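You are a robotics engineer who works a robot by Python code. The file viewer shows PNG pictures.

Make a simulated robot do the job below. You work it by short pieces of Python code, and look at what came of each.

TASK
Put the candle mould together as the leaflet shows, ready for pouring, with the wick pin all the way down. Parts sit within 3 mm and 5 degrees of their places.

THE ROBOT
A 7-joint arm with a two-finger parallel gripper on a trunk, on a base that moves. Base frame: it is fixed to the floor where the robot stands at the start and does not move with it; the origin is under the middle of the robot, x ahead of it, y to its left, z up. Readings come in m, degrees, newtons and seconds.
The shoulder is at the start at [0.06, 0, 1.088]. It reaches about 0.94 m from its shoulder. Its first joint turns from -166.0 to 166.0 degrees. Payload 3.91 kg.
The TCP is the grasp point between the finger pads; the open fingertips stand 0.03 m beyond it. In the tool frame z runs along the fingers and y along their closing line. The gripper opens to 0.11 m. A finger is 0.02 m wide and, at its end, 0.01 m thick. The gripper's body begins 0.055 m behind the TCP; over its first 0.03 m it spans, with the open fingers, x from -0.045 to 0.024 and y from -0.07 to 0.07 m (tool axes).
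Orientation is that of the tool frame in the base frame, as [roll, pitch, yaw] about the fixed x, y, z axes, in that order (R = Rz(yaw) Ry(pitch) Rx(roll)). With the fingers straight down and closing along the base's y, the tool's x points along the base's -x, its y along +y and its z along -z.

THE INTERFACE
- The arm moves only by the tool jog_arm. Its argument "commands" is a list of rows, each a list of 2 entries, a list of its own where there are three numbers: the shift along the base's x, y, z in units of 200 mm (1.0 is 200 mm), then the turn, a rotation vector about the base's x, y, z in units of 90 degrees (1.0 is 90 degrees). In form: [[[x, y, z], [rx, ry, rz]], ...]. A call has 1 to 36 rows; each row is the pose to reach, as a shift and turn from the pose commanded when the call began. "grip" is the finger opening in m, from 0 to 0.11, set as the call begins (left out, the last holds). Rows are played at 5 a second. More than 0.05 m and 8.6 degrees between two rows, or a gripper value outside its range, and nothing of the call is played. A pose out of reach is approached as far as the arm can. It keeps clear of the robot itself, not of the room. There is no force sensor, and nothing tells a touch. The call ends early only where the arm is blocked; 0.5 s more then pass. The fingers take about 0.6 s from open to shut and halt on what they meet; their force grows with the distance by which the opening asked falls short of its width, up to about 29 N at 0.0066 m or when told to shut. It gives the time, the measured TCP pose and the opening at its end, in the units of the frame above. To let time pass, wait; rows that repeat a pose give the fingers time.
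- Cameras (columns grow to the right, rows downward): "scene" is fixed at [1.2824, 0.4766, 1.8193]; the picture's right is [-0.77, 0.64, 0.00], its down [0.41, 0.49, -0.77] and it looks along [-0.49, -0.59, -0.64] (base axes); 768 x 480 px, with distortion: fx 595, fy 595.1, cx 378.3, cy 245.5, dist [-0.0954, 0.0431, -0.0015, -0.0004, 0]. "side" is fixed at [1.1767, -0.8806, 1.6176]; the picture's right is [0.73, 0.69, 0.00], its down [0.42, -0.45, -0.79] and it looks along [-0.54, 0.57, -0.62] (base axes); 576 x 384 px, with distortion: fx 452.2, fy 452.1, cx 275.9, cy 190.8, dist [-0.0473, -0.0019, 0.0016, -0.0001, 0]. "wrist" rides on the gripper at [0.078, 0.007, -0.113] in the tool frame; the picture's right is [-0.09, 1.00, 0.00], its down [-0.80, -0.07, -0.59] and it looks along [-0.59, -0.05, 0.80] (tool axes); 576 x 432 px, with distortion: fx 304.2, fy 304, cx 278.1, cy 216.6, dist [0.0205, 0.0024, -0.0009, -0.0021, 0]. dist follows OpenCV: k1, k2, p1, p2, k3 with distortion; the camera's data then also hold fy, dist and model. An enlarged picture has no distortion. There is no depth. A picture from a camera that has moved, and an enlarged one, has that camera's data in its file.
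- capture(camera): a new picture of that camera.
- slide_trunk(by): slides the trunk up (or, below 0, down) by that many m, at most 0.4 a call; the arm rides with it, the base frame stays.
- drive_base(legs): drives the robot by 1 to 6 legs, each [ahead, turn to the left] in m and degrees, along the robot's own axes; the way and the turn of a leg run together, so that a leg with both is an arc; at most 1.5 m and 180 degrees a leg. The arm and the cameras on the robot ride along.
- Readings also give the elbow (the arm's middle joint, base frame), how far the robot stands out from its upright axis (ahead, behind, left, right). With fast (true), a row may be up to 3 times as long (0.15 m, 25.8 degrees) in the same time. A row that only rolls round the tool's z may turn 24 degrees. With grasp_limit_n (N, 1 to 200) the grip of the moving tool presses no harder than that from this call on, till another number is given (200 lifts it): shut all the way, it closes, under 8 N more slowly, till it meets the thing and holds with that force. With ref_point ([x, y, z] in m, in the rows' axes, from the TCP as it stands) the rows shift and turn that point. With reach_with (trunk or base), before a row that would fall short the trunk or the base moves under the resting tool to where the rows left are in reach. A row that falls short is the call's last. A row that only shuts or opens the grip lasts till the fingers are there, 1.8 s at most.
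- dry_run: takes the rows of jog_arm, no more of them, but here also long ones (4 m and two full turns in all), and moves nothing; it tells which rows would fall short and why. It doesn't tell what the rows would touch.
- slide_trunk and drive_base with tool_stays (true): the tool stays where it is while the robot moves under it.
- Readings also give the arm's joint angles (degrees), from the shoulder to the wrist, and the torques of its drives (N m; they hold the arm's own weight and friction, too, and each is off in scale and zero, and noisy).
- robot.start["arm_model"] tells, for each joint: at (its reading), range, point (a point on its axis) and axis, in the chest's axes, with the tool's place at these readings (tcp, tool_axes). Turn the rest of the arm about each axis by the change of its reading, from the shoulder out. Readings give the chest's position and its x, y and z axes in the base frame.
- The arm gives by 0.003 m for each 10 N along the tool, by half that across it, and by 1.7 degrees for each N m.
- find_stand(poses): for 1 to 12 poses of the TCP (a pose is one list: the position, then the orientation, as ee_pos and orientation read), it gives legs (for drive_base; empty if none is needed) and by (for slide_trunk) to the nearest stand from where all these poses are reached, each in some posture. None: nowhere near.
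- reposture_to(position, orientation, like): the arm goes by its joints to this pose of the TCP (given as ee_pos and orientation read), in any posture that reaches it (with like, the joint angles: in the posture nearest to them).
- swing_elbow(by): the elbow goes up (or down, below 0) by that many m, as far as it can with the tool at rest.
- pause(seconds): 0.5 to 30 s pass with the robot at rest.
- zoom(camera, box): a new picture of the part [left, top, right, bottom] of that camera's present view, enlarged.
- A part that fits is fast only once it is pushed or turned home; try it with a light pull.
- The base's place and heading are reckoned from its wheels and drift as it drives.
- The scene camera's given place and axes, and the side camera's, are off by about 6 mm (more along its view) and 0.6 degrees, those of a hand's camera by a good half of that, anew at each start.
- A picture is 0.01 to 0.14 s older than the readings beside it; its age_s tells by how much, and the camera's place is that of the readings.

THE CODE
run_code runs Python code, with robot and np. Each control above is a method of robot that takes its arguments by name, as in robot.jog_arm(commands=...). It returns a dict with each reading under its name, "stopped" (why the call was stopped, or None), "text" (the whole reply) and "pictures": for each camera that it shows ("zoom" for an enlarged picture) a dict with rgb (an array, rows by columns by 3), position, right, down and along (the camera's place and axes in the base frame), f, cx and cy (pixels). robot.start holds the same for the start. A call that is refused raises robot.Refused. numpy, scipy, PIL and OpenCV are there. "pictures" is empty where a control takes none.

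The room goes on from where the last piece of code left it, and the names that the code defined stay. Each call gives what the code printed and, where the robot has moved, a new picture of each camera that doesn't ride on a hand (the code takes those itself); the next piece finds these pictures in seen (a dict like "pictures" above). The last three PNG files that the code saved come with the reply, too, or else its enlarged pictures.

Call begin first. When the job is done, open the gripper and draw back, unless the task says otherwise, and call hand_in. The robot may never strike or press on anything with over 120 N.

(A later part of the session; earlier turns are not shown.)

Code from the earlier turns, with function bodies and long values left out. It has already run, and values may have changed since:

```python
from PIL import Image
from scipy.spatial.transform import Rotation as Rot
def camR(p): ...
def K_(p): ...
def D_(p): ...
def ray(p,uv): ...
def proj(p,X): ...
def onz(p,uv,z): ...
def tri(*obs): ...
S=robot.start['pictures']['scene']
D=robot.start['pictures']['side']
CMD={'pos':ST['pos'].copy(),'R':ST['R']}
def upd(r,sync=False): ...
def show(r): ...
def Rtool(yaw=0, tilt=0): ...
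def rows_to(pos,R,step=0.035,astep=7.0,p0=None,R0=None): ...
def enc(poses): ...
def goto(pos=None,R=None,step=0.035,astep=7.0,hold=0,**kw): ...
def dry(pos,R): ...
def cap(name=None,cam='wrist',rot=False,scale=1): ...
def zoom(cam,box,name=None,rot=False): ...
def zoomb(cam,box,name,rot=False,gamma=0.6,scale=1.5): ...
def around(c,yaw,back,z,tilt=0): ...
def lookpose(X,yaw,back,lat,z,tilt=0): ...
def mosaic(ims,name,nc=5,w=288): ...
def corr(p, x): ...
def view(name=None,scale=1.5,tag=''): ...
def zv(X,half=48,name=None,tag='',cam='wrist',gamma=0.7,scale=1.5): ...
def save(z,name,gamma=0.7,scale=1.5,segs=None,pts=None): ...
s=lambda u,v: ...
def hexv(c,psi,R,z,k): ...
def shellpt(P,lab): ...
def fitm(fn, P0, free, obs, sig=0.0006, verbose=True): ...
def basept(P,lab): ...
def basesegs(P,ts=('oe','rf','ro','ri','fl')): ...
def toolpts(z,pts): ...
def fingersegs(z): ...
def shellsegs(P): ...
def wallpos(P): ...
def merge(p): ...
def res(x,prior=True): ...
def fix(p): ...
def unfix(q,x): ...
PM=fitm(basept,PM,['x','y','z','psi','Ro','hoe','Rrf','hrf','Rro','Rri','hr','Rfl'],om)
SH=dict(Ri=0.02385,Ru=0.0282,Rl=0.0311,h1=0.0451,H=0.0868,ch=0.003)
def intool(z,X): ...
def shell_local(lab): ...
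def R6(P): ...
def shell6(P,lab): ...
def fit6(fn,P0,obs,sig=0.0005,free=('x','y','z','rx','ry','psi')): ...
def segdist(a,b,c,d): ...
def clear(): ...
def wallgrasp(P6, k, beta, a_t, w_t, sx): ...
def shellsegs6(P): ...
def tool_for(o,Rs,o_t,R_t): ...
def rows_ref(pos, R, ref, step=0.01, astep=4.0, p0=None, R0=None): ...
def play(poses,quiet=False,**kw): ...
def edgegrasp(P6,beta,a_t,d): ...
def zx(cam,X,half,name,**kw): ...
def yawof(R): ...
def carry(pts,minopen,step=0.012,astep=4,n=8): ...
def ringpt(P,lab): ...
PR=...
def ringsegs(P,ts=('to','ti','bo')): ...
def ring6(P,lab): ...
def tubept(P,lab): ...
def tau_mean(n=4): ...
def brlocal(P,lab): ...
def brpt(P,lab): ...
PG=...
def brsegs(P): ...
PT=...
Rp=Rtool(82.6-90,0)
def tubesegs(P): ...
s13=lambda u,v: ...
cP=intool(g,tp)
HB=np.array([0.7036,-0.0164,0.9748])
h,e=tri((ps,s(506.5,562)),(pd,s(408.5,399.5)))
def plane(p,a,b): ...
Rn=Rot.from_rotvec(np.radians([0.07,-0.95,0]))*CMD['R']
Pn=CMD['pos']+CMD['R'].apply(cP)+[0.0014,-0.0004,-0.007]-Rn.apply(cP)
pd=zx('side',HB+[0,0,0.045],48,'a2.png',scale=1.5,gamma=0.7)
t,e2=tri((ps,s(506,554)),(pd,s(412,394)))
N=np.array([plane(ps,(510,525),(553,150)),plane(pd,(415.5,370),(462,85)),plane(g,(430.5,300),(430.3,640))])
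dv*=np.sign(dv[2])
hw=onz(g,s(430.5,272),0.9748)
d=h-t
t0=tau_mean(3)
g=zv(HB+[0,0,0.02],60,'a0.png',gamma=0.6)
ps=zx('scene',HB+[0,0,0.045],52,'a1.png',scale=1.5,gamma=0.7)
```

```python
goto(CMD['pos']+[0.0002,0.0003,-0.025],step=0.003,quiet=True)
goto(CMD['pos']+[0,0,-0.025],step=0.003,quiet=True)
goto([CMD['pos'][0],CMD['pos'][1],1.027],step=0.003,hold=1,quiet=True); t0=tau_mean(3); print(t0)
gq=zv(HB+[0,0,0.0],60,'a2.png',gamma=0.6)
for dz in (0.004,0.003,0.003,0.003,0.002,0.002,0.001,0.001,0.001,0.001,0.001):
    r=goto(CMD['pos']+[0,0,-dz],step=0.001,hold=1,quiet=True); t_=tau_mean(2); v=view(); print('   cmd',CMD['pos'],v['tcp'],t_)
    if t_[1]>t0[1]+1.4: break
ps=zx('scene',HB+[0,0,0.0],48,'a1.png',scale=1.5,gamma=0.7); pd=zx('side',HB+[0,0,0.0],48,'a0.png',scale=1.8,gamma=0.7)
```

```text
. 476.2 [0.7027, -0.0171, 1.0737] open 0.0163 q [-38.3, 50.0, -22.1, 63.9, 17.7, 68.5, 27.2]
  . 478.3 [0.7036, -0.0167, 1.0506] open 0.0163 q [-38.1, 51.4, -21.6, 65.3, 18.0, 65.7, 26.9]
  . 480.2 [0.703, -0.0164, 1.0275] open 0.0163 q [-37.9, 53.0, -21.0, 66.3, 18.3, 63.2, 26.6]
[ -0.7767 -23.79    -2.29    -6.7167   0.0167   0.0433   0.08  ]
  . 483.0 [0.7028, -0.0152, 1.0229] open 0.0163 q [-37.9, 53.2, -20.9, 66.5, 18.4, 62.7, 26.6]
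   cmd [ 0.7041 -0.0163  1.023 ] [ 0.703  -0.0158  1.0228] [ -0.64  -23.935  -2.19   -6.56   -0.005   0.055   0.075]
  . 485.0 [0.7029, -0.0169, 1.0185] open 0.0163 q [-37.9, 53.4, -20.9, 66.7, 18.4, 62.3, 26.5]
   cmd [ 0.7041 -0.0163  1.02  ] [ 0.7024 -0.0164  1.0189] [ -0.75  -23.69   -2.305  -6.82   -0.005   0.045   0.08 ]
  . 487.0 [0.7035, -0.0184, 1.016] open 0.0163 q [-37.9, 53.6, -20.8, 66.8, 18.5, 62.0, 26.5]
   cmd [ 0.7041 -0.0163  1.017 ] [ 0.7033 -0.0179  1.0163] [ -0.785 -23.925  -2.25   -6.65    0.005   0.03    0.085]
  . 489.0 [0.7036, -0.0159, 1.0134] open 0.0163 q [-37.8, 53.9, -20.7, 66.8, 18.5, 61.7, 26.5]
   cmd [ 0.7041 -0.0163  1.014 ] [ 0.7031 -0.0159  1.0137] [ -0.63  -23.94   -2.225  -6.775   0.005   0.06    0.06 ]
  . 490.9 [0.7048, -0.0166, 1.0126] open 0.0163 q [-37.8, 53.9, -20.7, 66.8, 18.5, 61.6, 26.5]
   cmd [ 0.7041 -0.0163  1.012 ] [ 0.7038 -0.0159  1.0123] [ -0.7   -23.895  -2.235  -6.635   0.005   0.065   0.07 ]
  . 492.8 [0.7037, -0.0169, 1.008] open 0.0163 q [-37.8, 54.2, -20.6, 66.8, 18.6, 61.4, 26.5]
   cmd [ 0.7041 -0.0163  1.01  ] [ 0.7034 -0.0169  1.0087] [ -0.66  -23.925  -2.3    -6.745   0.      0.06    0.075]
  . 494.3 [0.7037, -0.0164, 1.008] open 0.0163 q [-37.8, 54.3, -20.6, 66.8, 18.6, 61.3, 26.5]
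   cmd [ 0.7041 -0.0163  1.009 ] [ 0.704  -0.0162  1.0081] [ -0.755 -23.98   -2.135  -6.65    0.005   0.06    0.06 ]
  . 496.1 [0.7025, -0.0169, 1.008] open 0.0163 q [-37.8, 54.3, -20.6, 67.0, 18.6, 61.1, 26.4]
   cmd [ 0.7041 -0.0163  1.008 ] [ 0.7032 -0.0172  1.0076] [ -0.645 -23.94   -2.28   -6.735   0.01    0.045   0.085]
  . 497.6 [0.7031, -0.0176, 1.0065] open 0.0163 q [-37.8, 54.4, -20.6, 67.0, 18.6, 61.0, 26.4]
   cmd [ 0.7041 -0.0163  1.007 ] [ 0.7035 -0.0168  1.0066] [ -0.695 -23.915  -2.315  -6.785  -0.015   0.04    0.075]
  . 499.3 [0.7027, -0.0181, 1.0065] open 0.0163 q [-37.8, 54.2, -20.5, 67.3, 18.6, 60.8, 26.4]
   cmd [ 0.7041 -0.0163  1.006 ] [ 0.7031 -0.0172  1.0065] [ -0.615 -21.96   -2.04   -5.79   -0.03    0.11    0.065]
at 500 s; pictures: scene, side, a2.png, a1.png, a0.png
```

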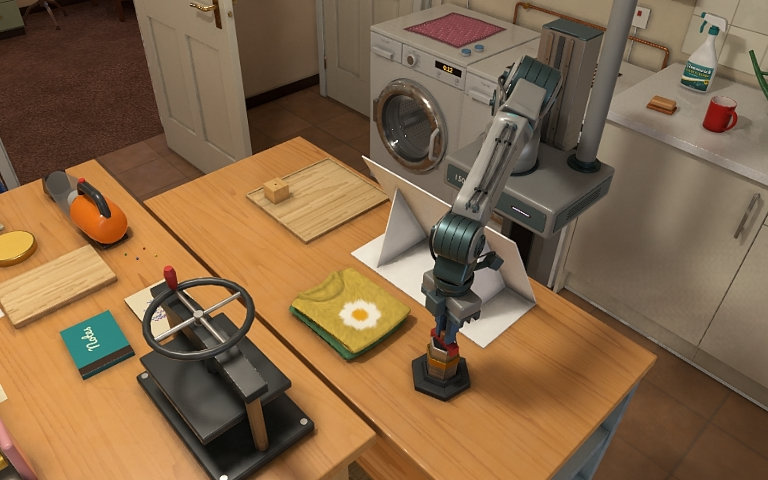

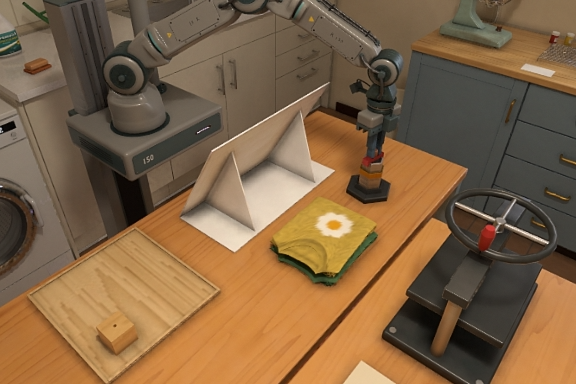

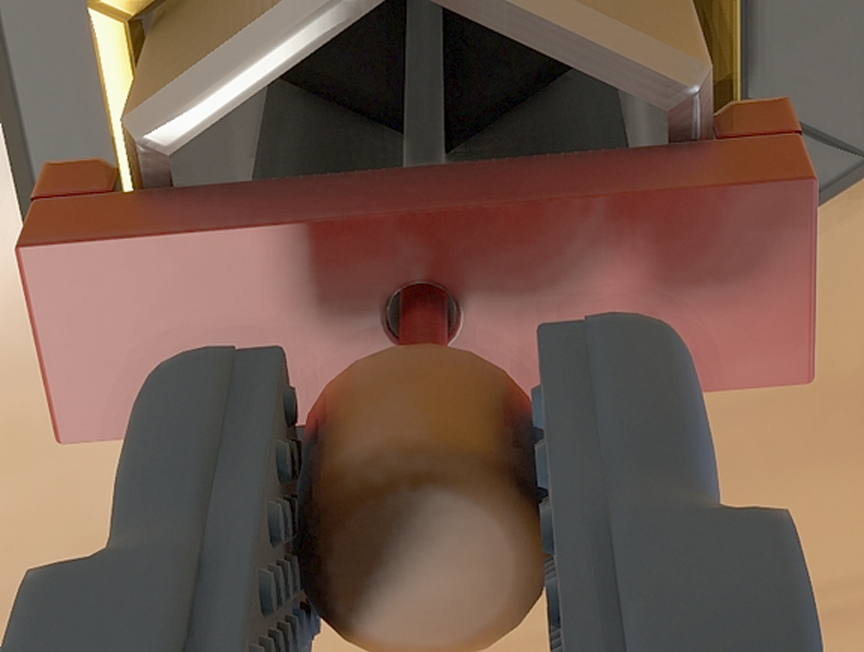

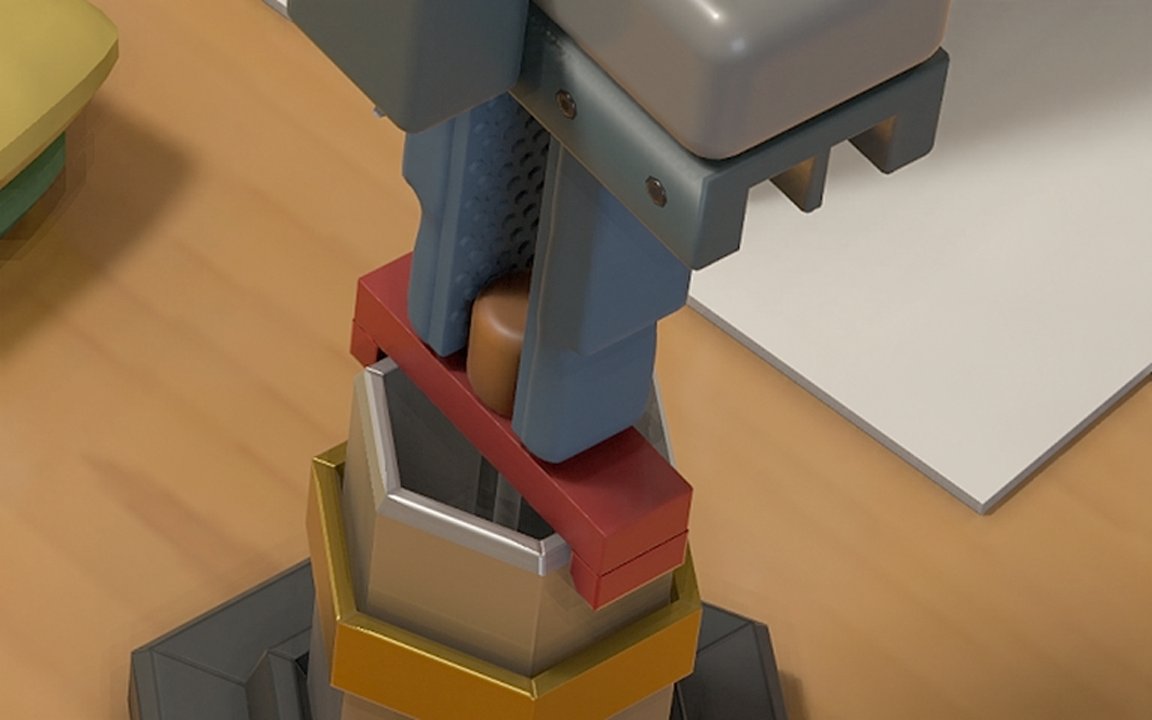

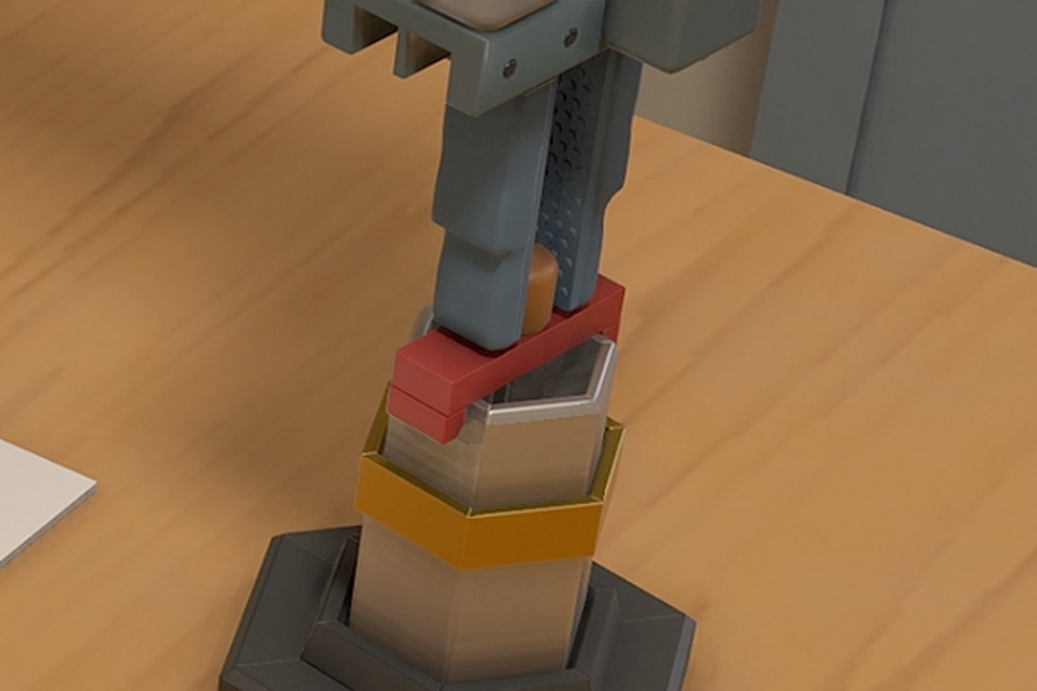

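```python
goto(CMD['pos']+[0,0,0.0006],grip=0.023,hold=2,quiet=True)
goto(grip=0.05,hold=1,quiet=True)
goto(CMD['pos']+[0,0,0.05],step=0.008,quiet=True)
goto([PM['x']-0.005,PM['y'],1.075],Rp,grip=0.11,step=0.012,hold=2,quiet=True)
gm=zv([PM['x'],PM['y'],PM['z']+0.06],95,'a0.png',gamma=0.5)
goto([0.70,-0.06,1.16],step=0.02,hold=1,quiet=True)
ps=zx('scene',HB+[0,0,-0.04],56,'a1.png',scale=1.5,gamma=0.7); pd=zx('side',HB+[0,0,-0.04],48,'a2.png',scale=1.8,gamma=0.7)
```

```text
. 501.3 [0.7027, -0.0179, 1.0064] open 0.0234 q [-37.8, 54.2, -20.5, 67.3, 18.6, 60.8, 26.4]
  . 502.1 [0.7028, -0.0178, 1.0063] open 0.0504 q [-37.8, 54.3, -20.5, 67.2, 18.6, 60.8, 26.4]
  . 503.9 [0.7031, -0.0174, 1.0567] open 0.0504 q [-37.8, 51.0, -21.0, 64.8, 17.4, 66.3, 27.3]
  . 504.8 [0.6975, -0.0161, 1.0745] open 0.1099 q [-38.0, 49.4, -21.1, 64.8, 17.0, 68.6, 27.6]
  . 506.5 [0.6991, -0.0627, 1.1612] open 0.1099 q [-36.1, 42.6, -24.0, 63.4, 16.3, 76.9, 24.3]
at 506 s; pictures: scene, side, a0.png, a1.png, a2.png
```

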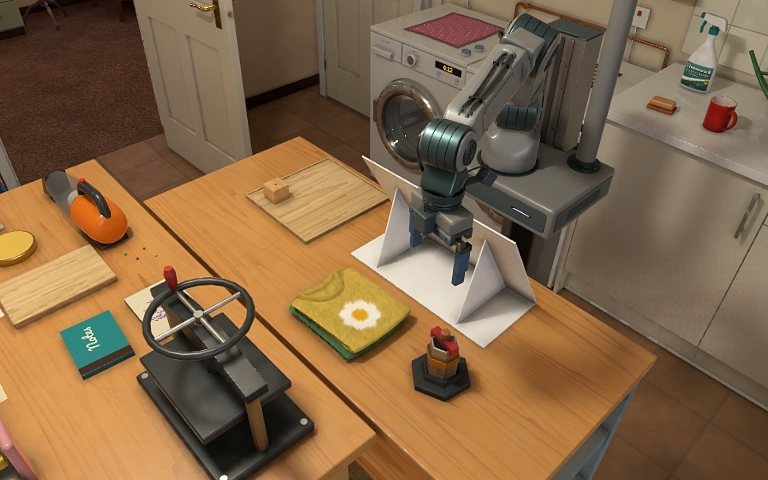

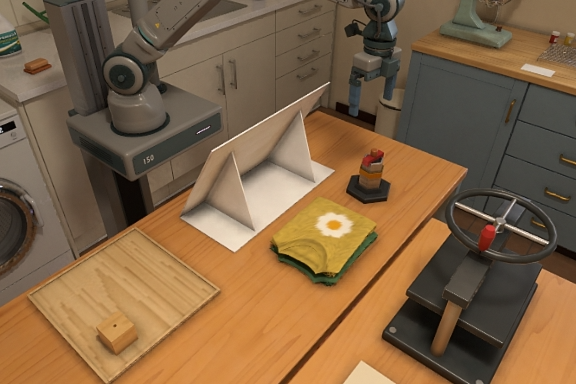

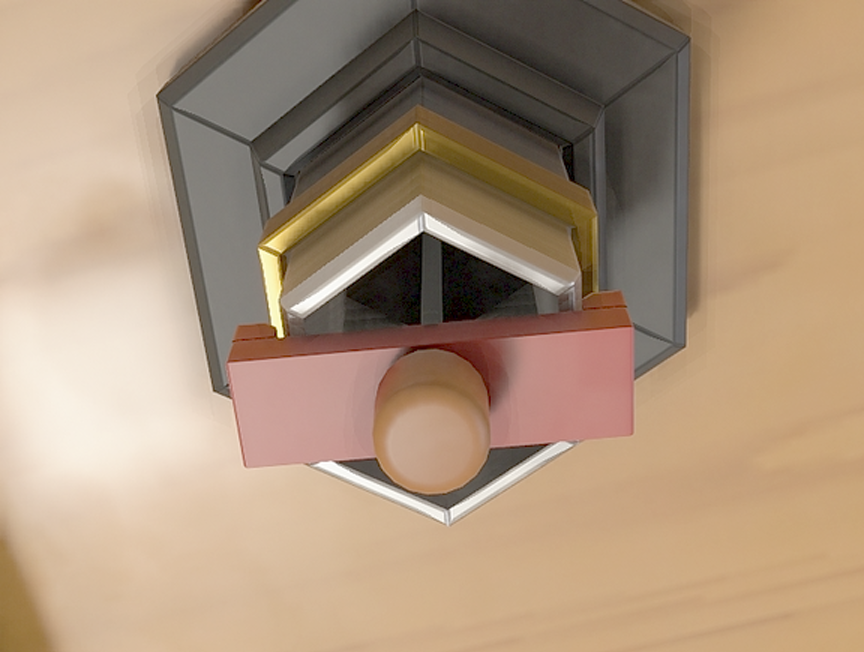

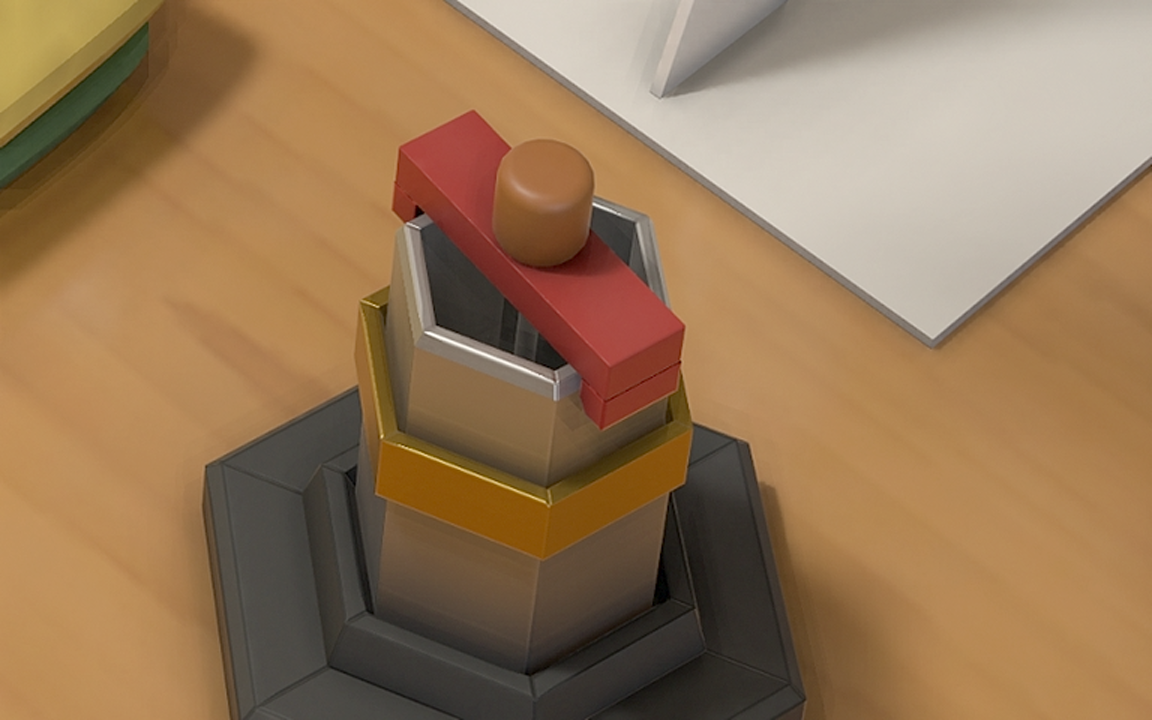

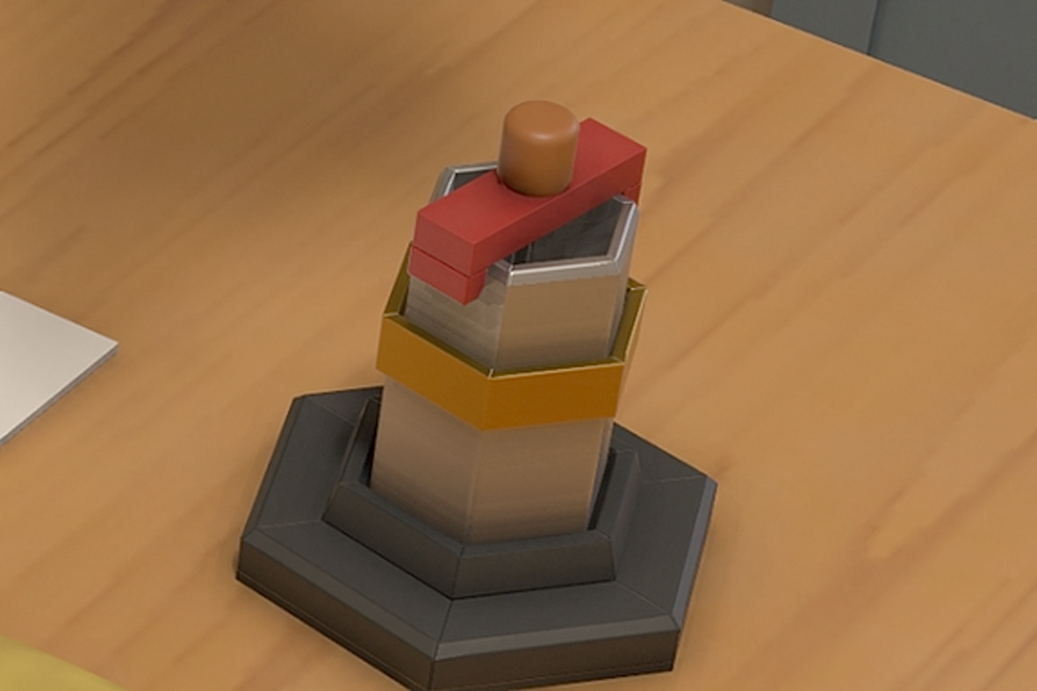

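```python
Pb=fitm(basept,PM,['x','y','z','psi'],[(gm,dict(oe2=(691,39),oe1=(686,347),oe4=(157,97),oe5=(213,392),rf3=(416,10),rf2=(604,109),rf4=(249,143),ro3=(418,40),ro2=(594,132),ro4=(260,166),ri3=(420,67),ri2=(572,147),ri4=(284,177)))],sig=1e-6,verbose=False)
Pt=fitm(tubept,PT,['x','y','z','psi'],[(gm,dict(Aoc0=(422,195),Aoc1=(281,299),Ait0=(425,231),Ait3=(448,511),Boc2=(581,270),Bit2=(559,296),Ait1=(305,319)))],sig=1e-6,verbose=False)
Pr_=fitm(ringpt,{**PR,'x':0.7036,'y':-0.016,'z':0.922,'psi':82.6},['x','y','z','psi'],[(gm,dict(to3=(418,123),to2=(598,211),to4=(258,245),bo3=(419,104),bo2=(587,188),bo4=(267,218)))],sig=1e-6,verbose=False)
Pbr=fitm(brpt,{**PG,'x':0.7035,'y':-0.0165,'z':0.957,'psi':82.6},['x','y','z','psi'],[(gm,dict(tmm=(227,363),tpm=(634,326),tmp=(245,468),tpp=(633,434),mmm=(233,341),mpm=(627,306),bmm=(238,326),bpm=(621,291),imm=(278,337),ipm=(581,310)))],sig=1e-6,verbose=False)
B0=np.array([Pb['x'],Pb['y'],Pb['z']]); print('base',B0,Pb['psi'])
for n,P,zn in (('tube',Pt,0),('ring',Pr_,SH['h1']),('bridge',Pbr,SH['H']-PG['hm'])): print(n,'offset mm',((np.array([P['x'],P['y'],P['z']-zn])-B0)*1000).round(1),'deg',round(P['psi']-Pb['psi'],2))
s18=lambda u,v:((u+0.5)/1.8-0.5,(v+0.5)/1.8-0.5)
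k3,e=tri((ps,s(546,168)),(pd,s18(541,119)),(gm,s(432,441))); print('knob top',k3,e,'above bridge top',k3[2]-Pbr['z']-PG['H'],'xy',k3[:2]-B0[:2])
goto([0.62,-0.25,1.25],step=0.03,quiet=True); clear()
goto([0.33,-0.58,1.25],Rtool(-20,0),step=0.03,hold=1,quiet=True); clear()
r=robot.pause(seconds=3); upd(r)
Sn=cap(cam='scene');Dn=cap(cam='side')
dif=np.abs(Sn['rgb'].astype(int)-S['rgb'].astype(int)).max(2); dif2=np.abs(Dn['rgb'].astype(int)-D['rgb'].astype(int)).max(2)
M=Image.new('L',(768+576,480)); M.paste(Image.fromarray(np.clip(dif*3,0,255).astype(np.uint8)),(0,0)); M.paste(Image.fromarray(np.clip(dif2*3,0,255).astype(np.uint8)),(768,0)); M.save('m.png')
zx('scene',HB+[0,0,-0.045],62,'a1.png',scale=1.2,gamma=0.7);
```

```text
base [ 0.7037 -0.0158  0.8763] 82.82449677951061
tube offset mm [ 0.3  0.1 -0.3] deg -0.38
ring offset mm [-0.3 -0.1  0.2] deg -0.16
bridge offset mm [-0.4 -0.5  0.8] deg -0.25
knob top [ 0.7034 -0.0172  0.9918] [0.0010256539427599676, 0.0005220657909977979, 0.001004482684342615] above bridge top 0.01819470236453211 xy [-0.0003 -0.0014]
  . 508.5 [0.6184, -0.2496, 1.2503] open 0.1099 q [-29.6, 17.6, -28.3, 88.7, 8.6, 75.6, 10.3]
  leaflet clearance: forearm 0.336 hand 0.141 cam 0.239
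  . 512.1 [0.3284, -0.5799, 1.2503] open 0.1099 q [-13.8, -21.4, -53.1, 119.7, -17.5, 74.0, -10.1]
  leaflet clearance: forearm 0.432 hand 0.306 cam 0.405
at 515 s; pictures: scene, side, m.png, a1.png
```

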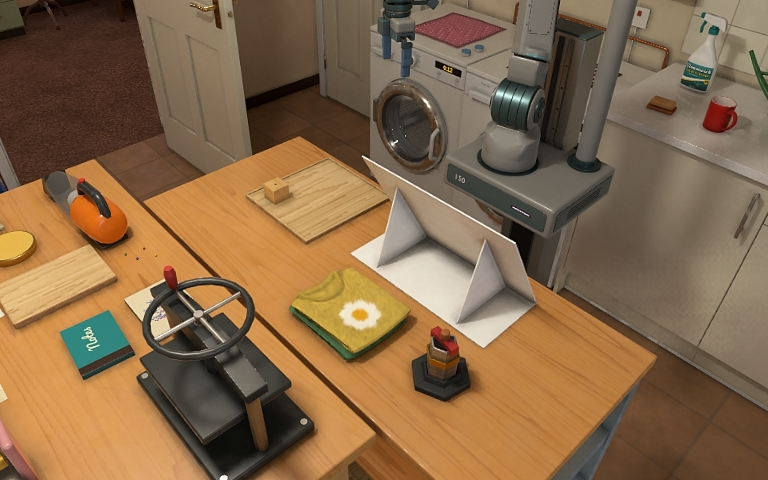

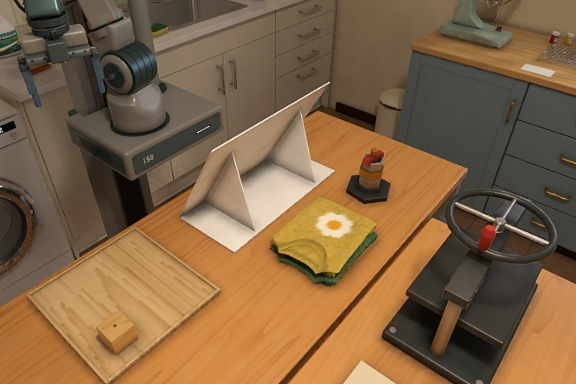

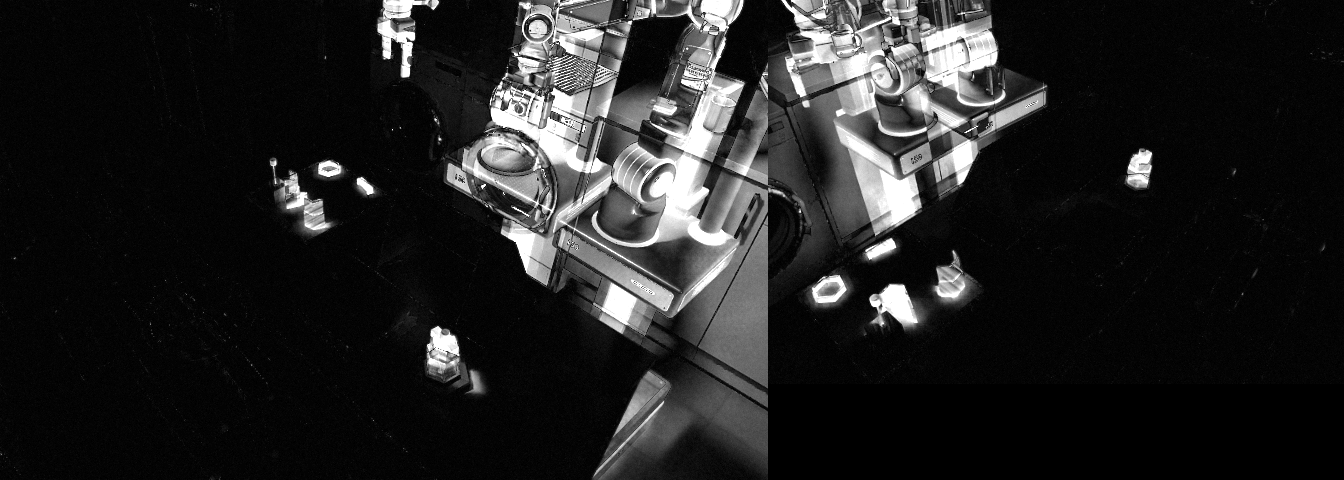

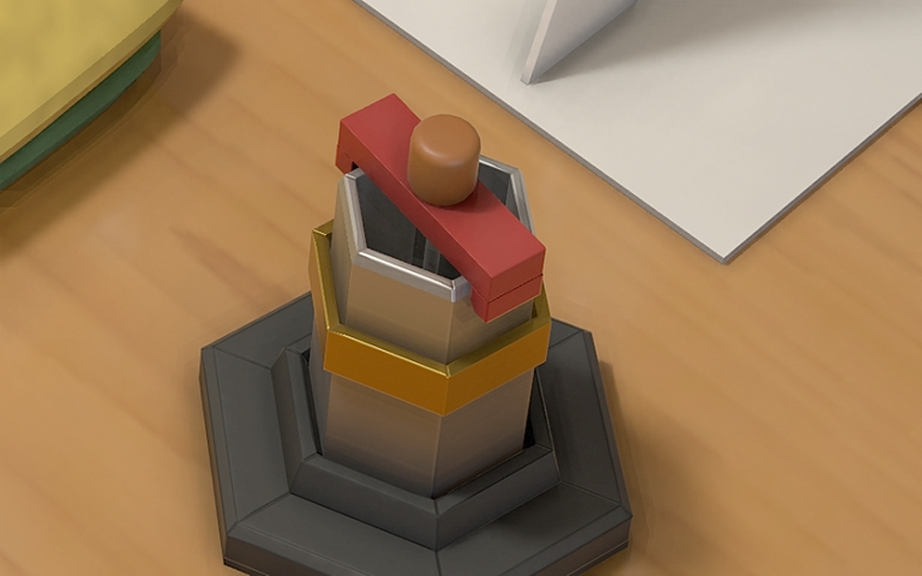

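Request:
hand_in()

```text
Handed in.
```

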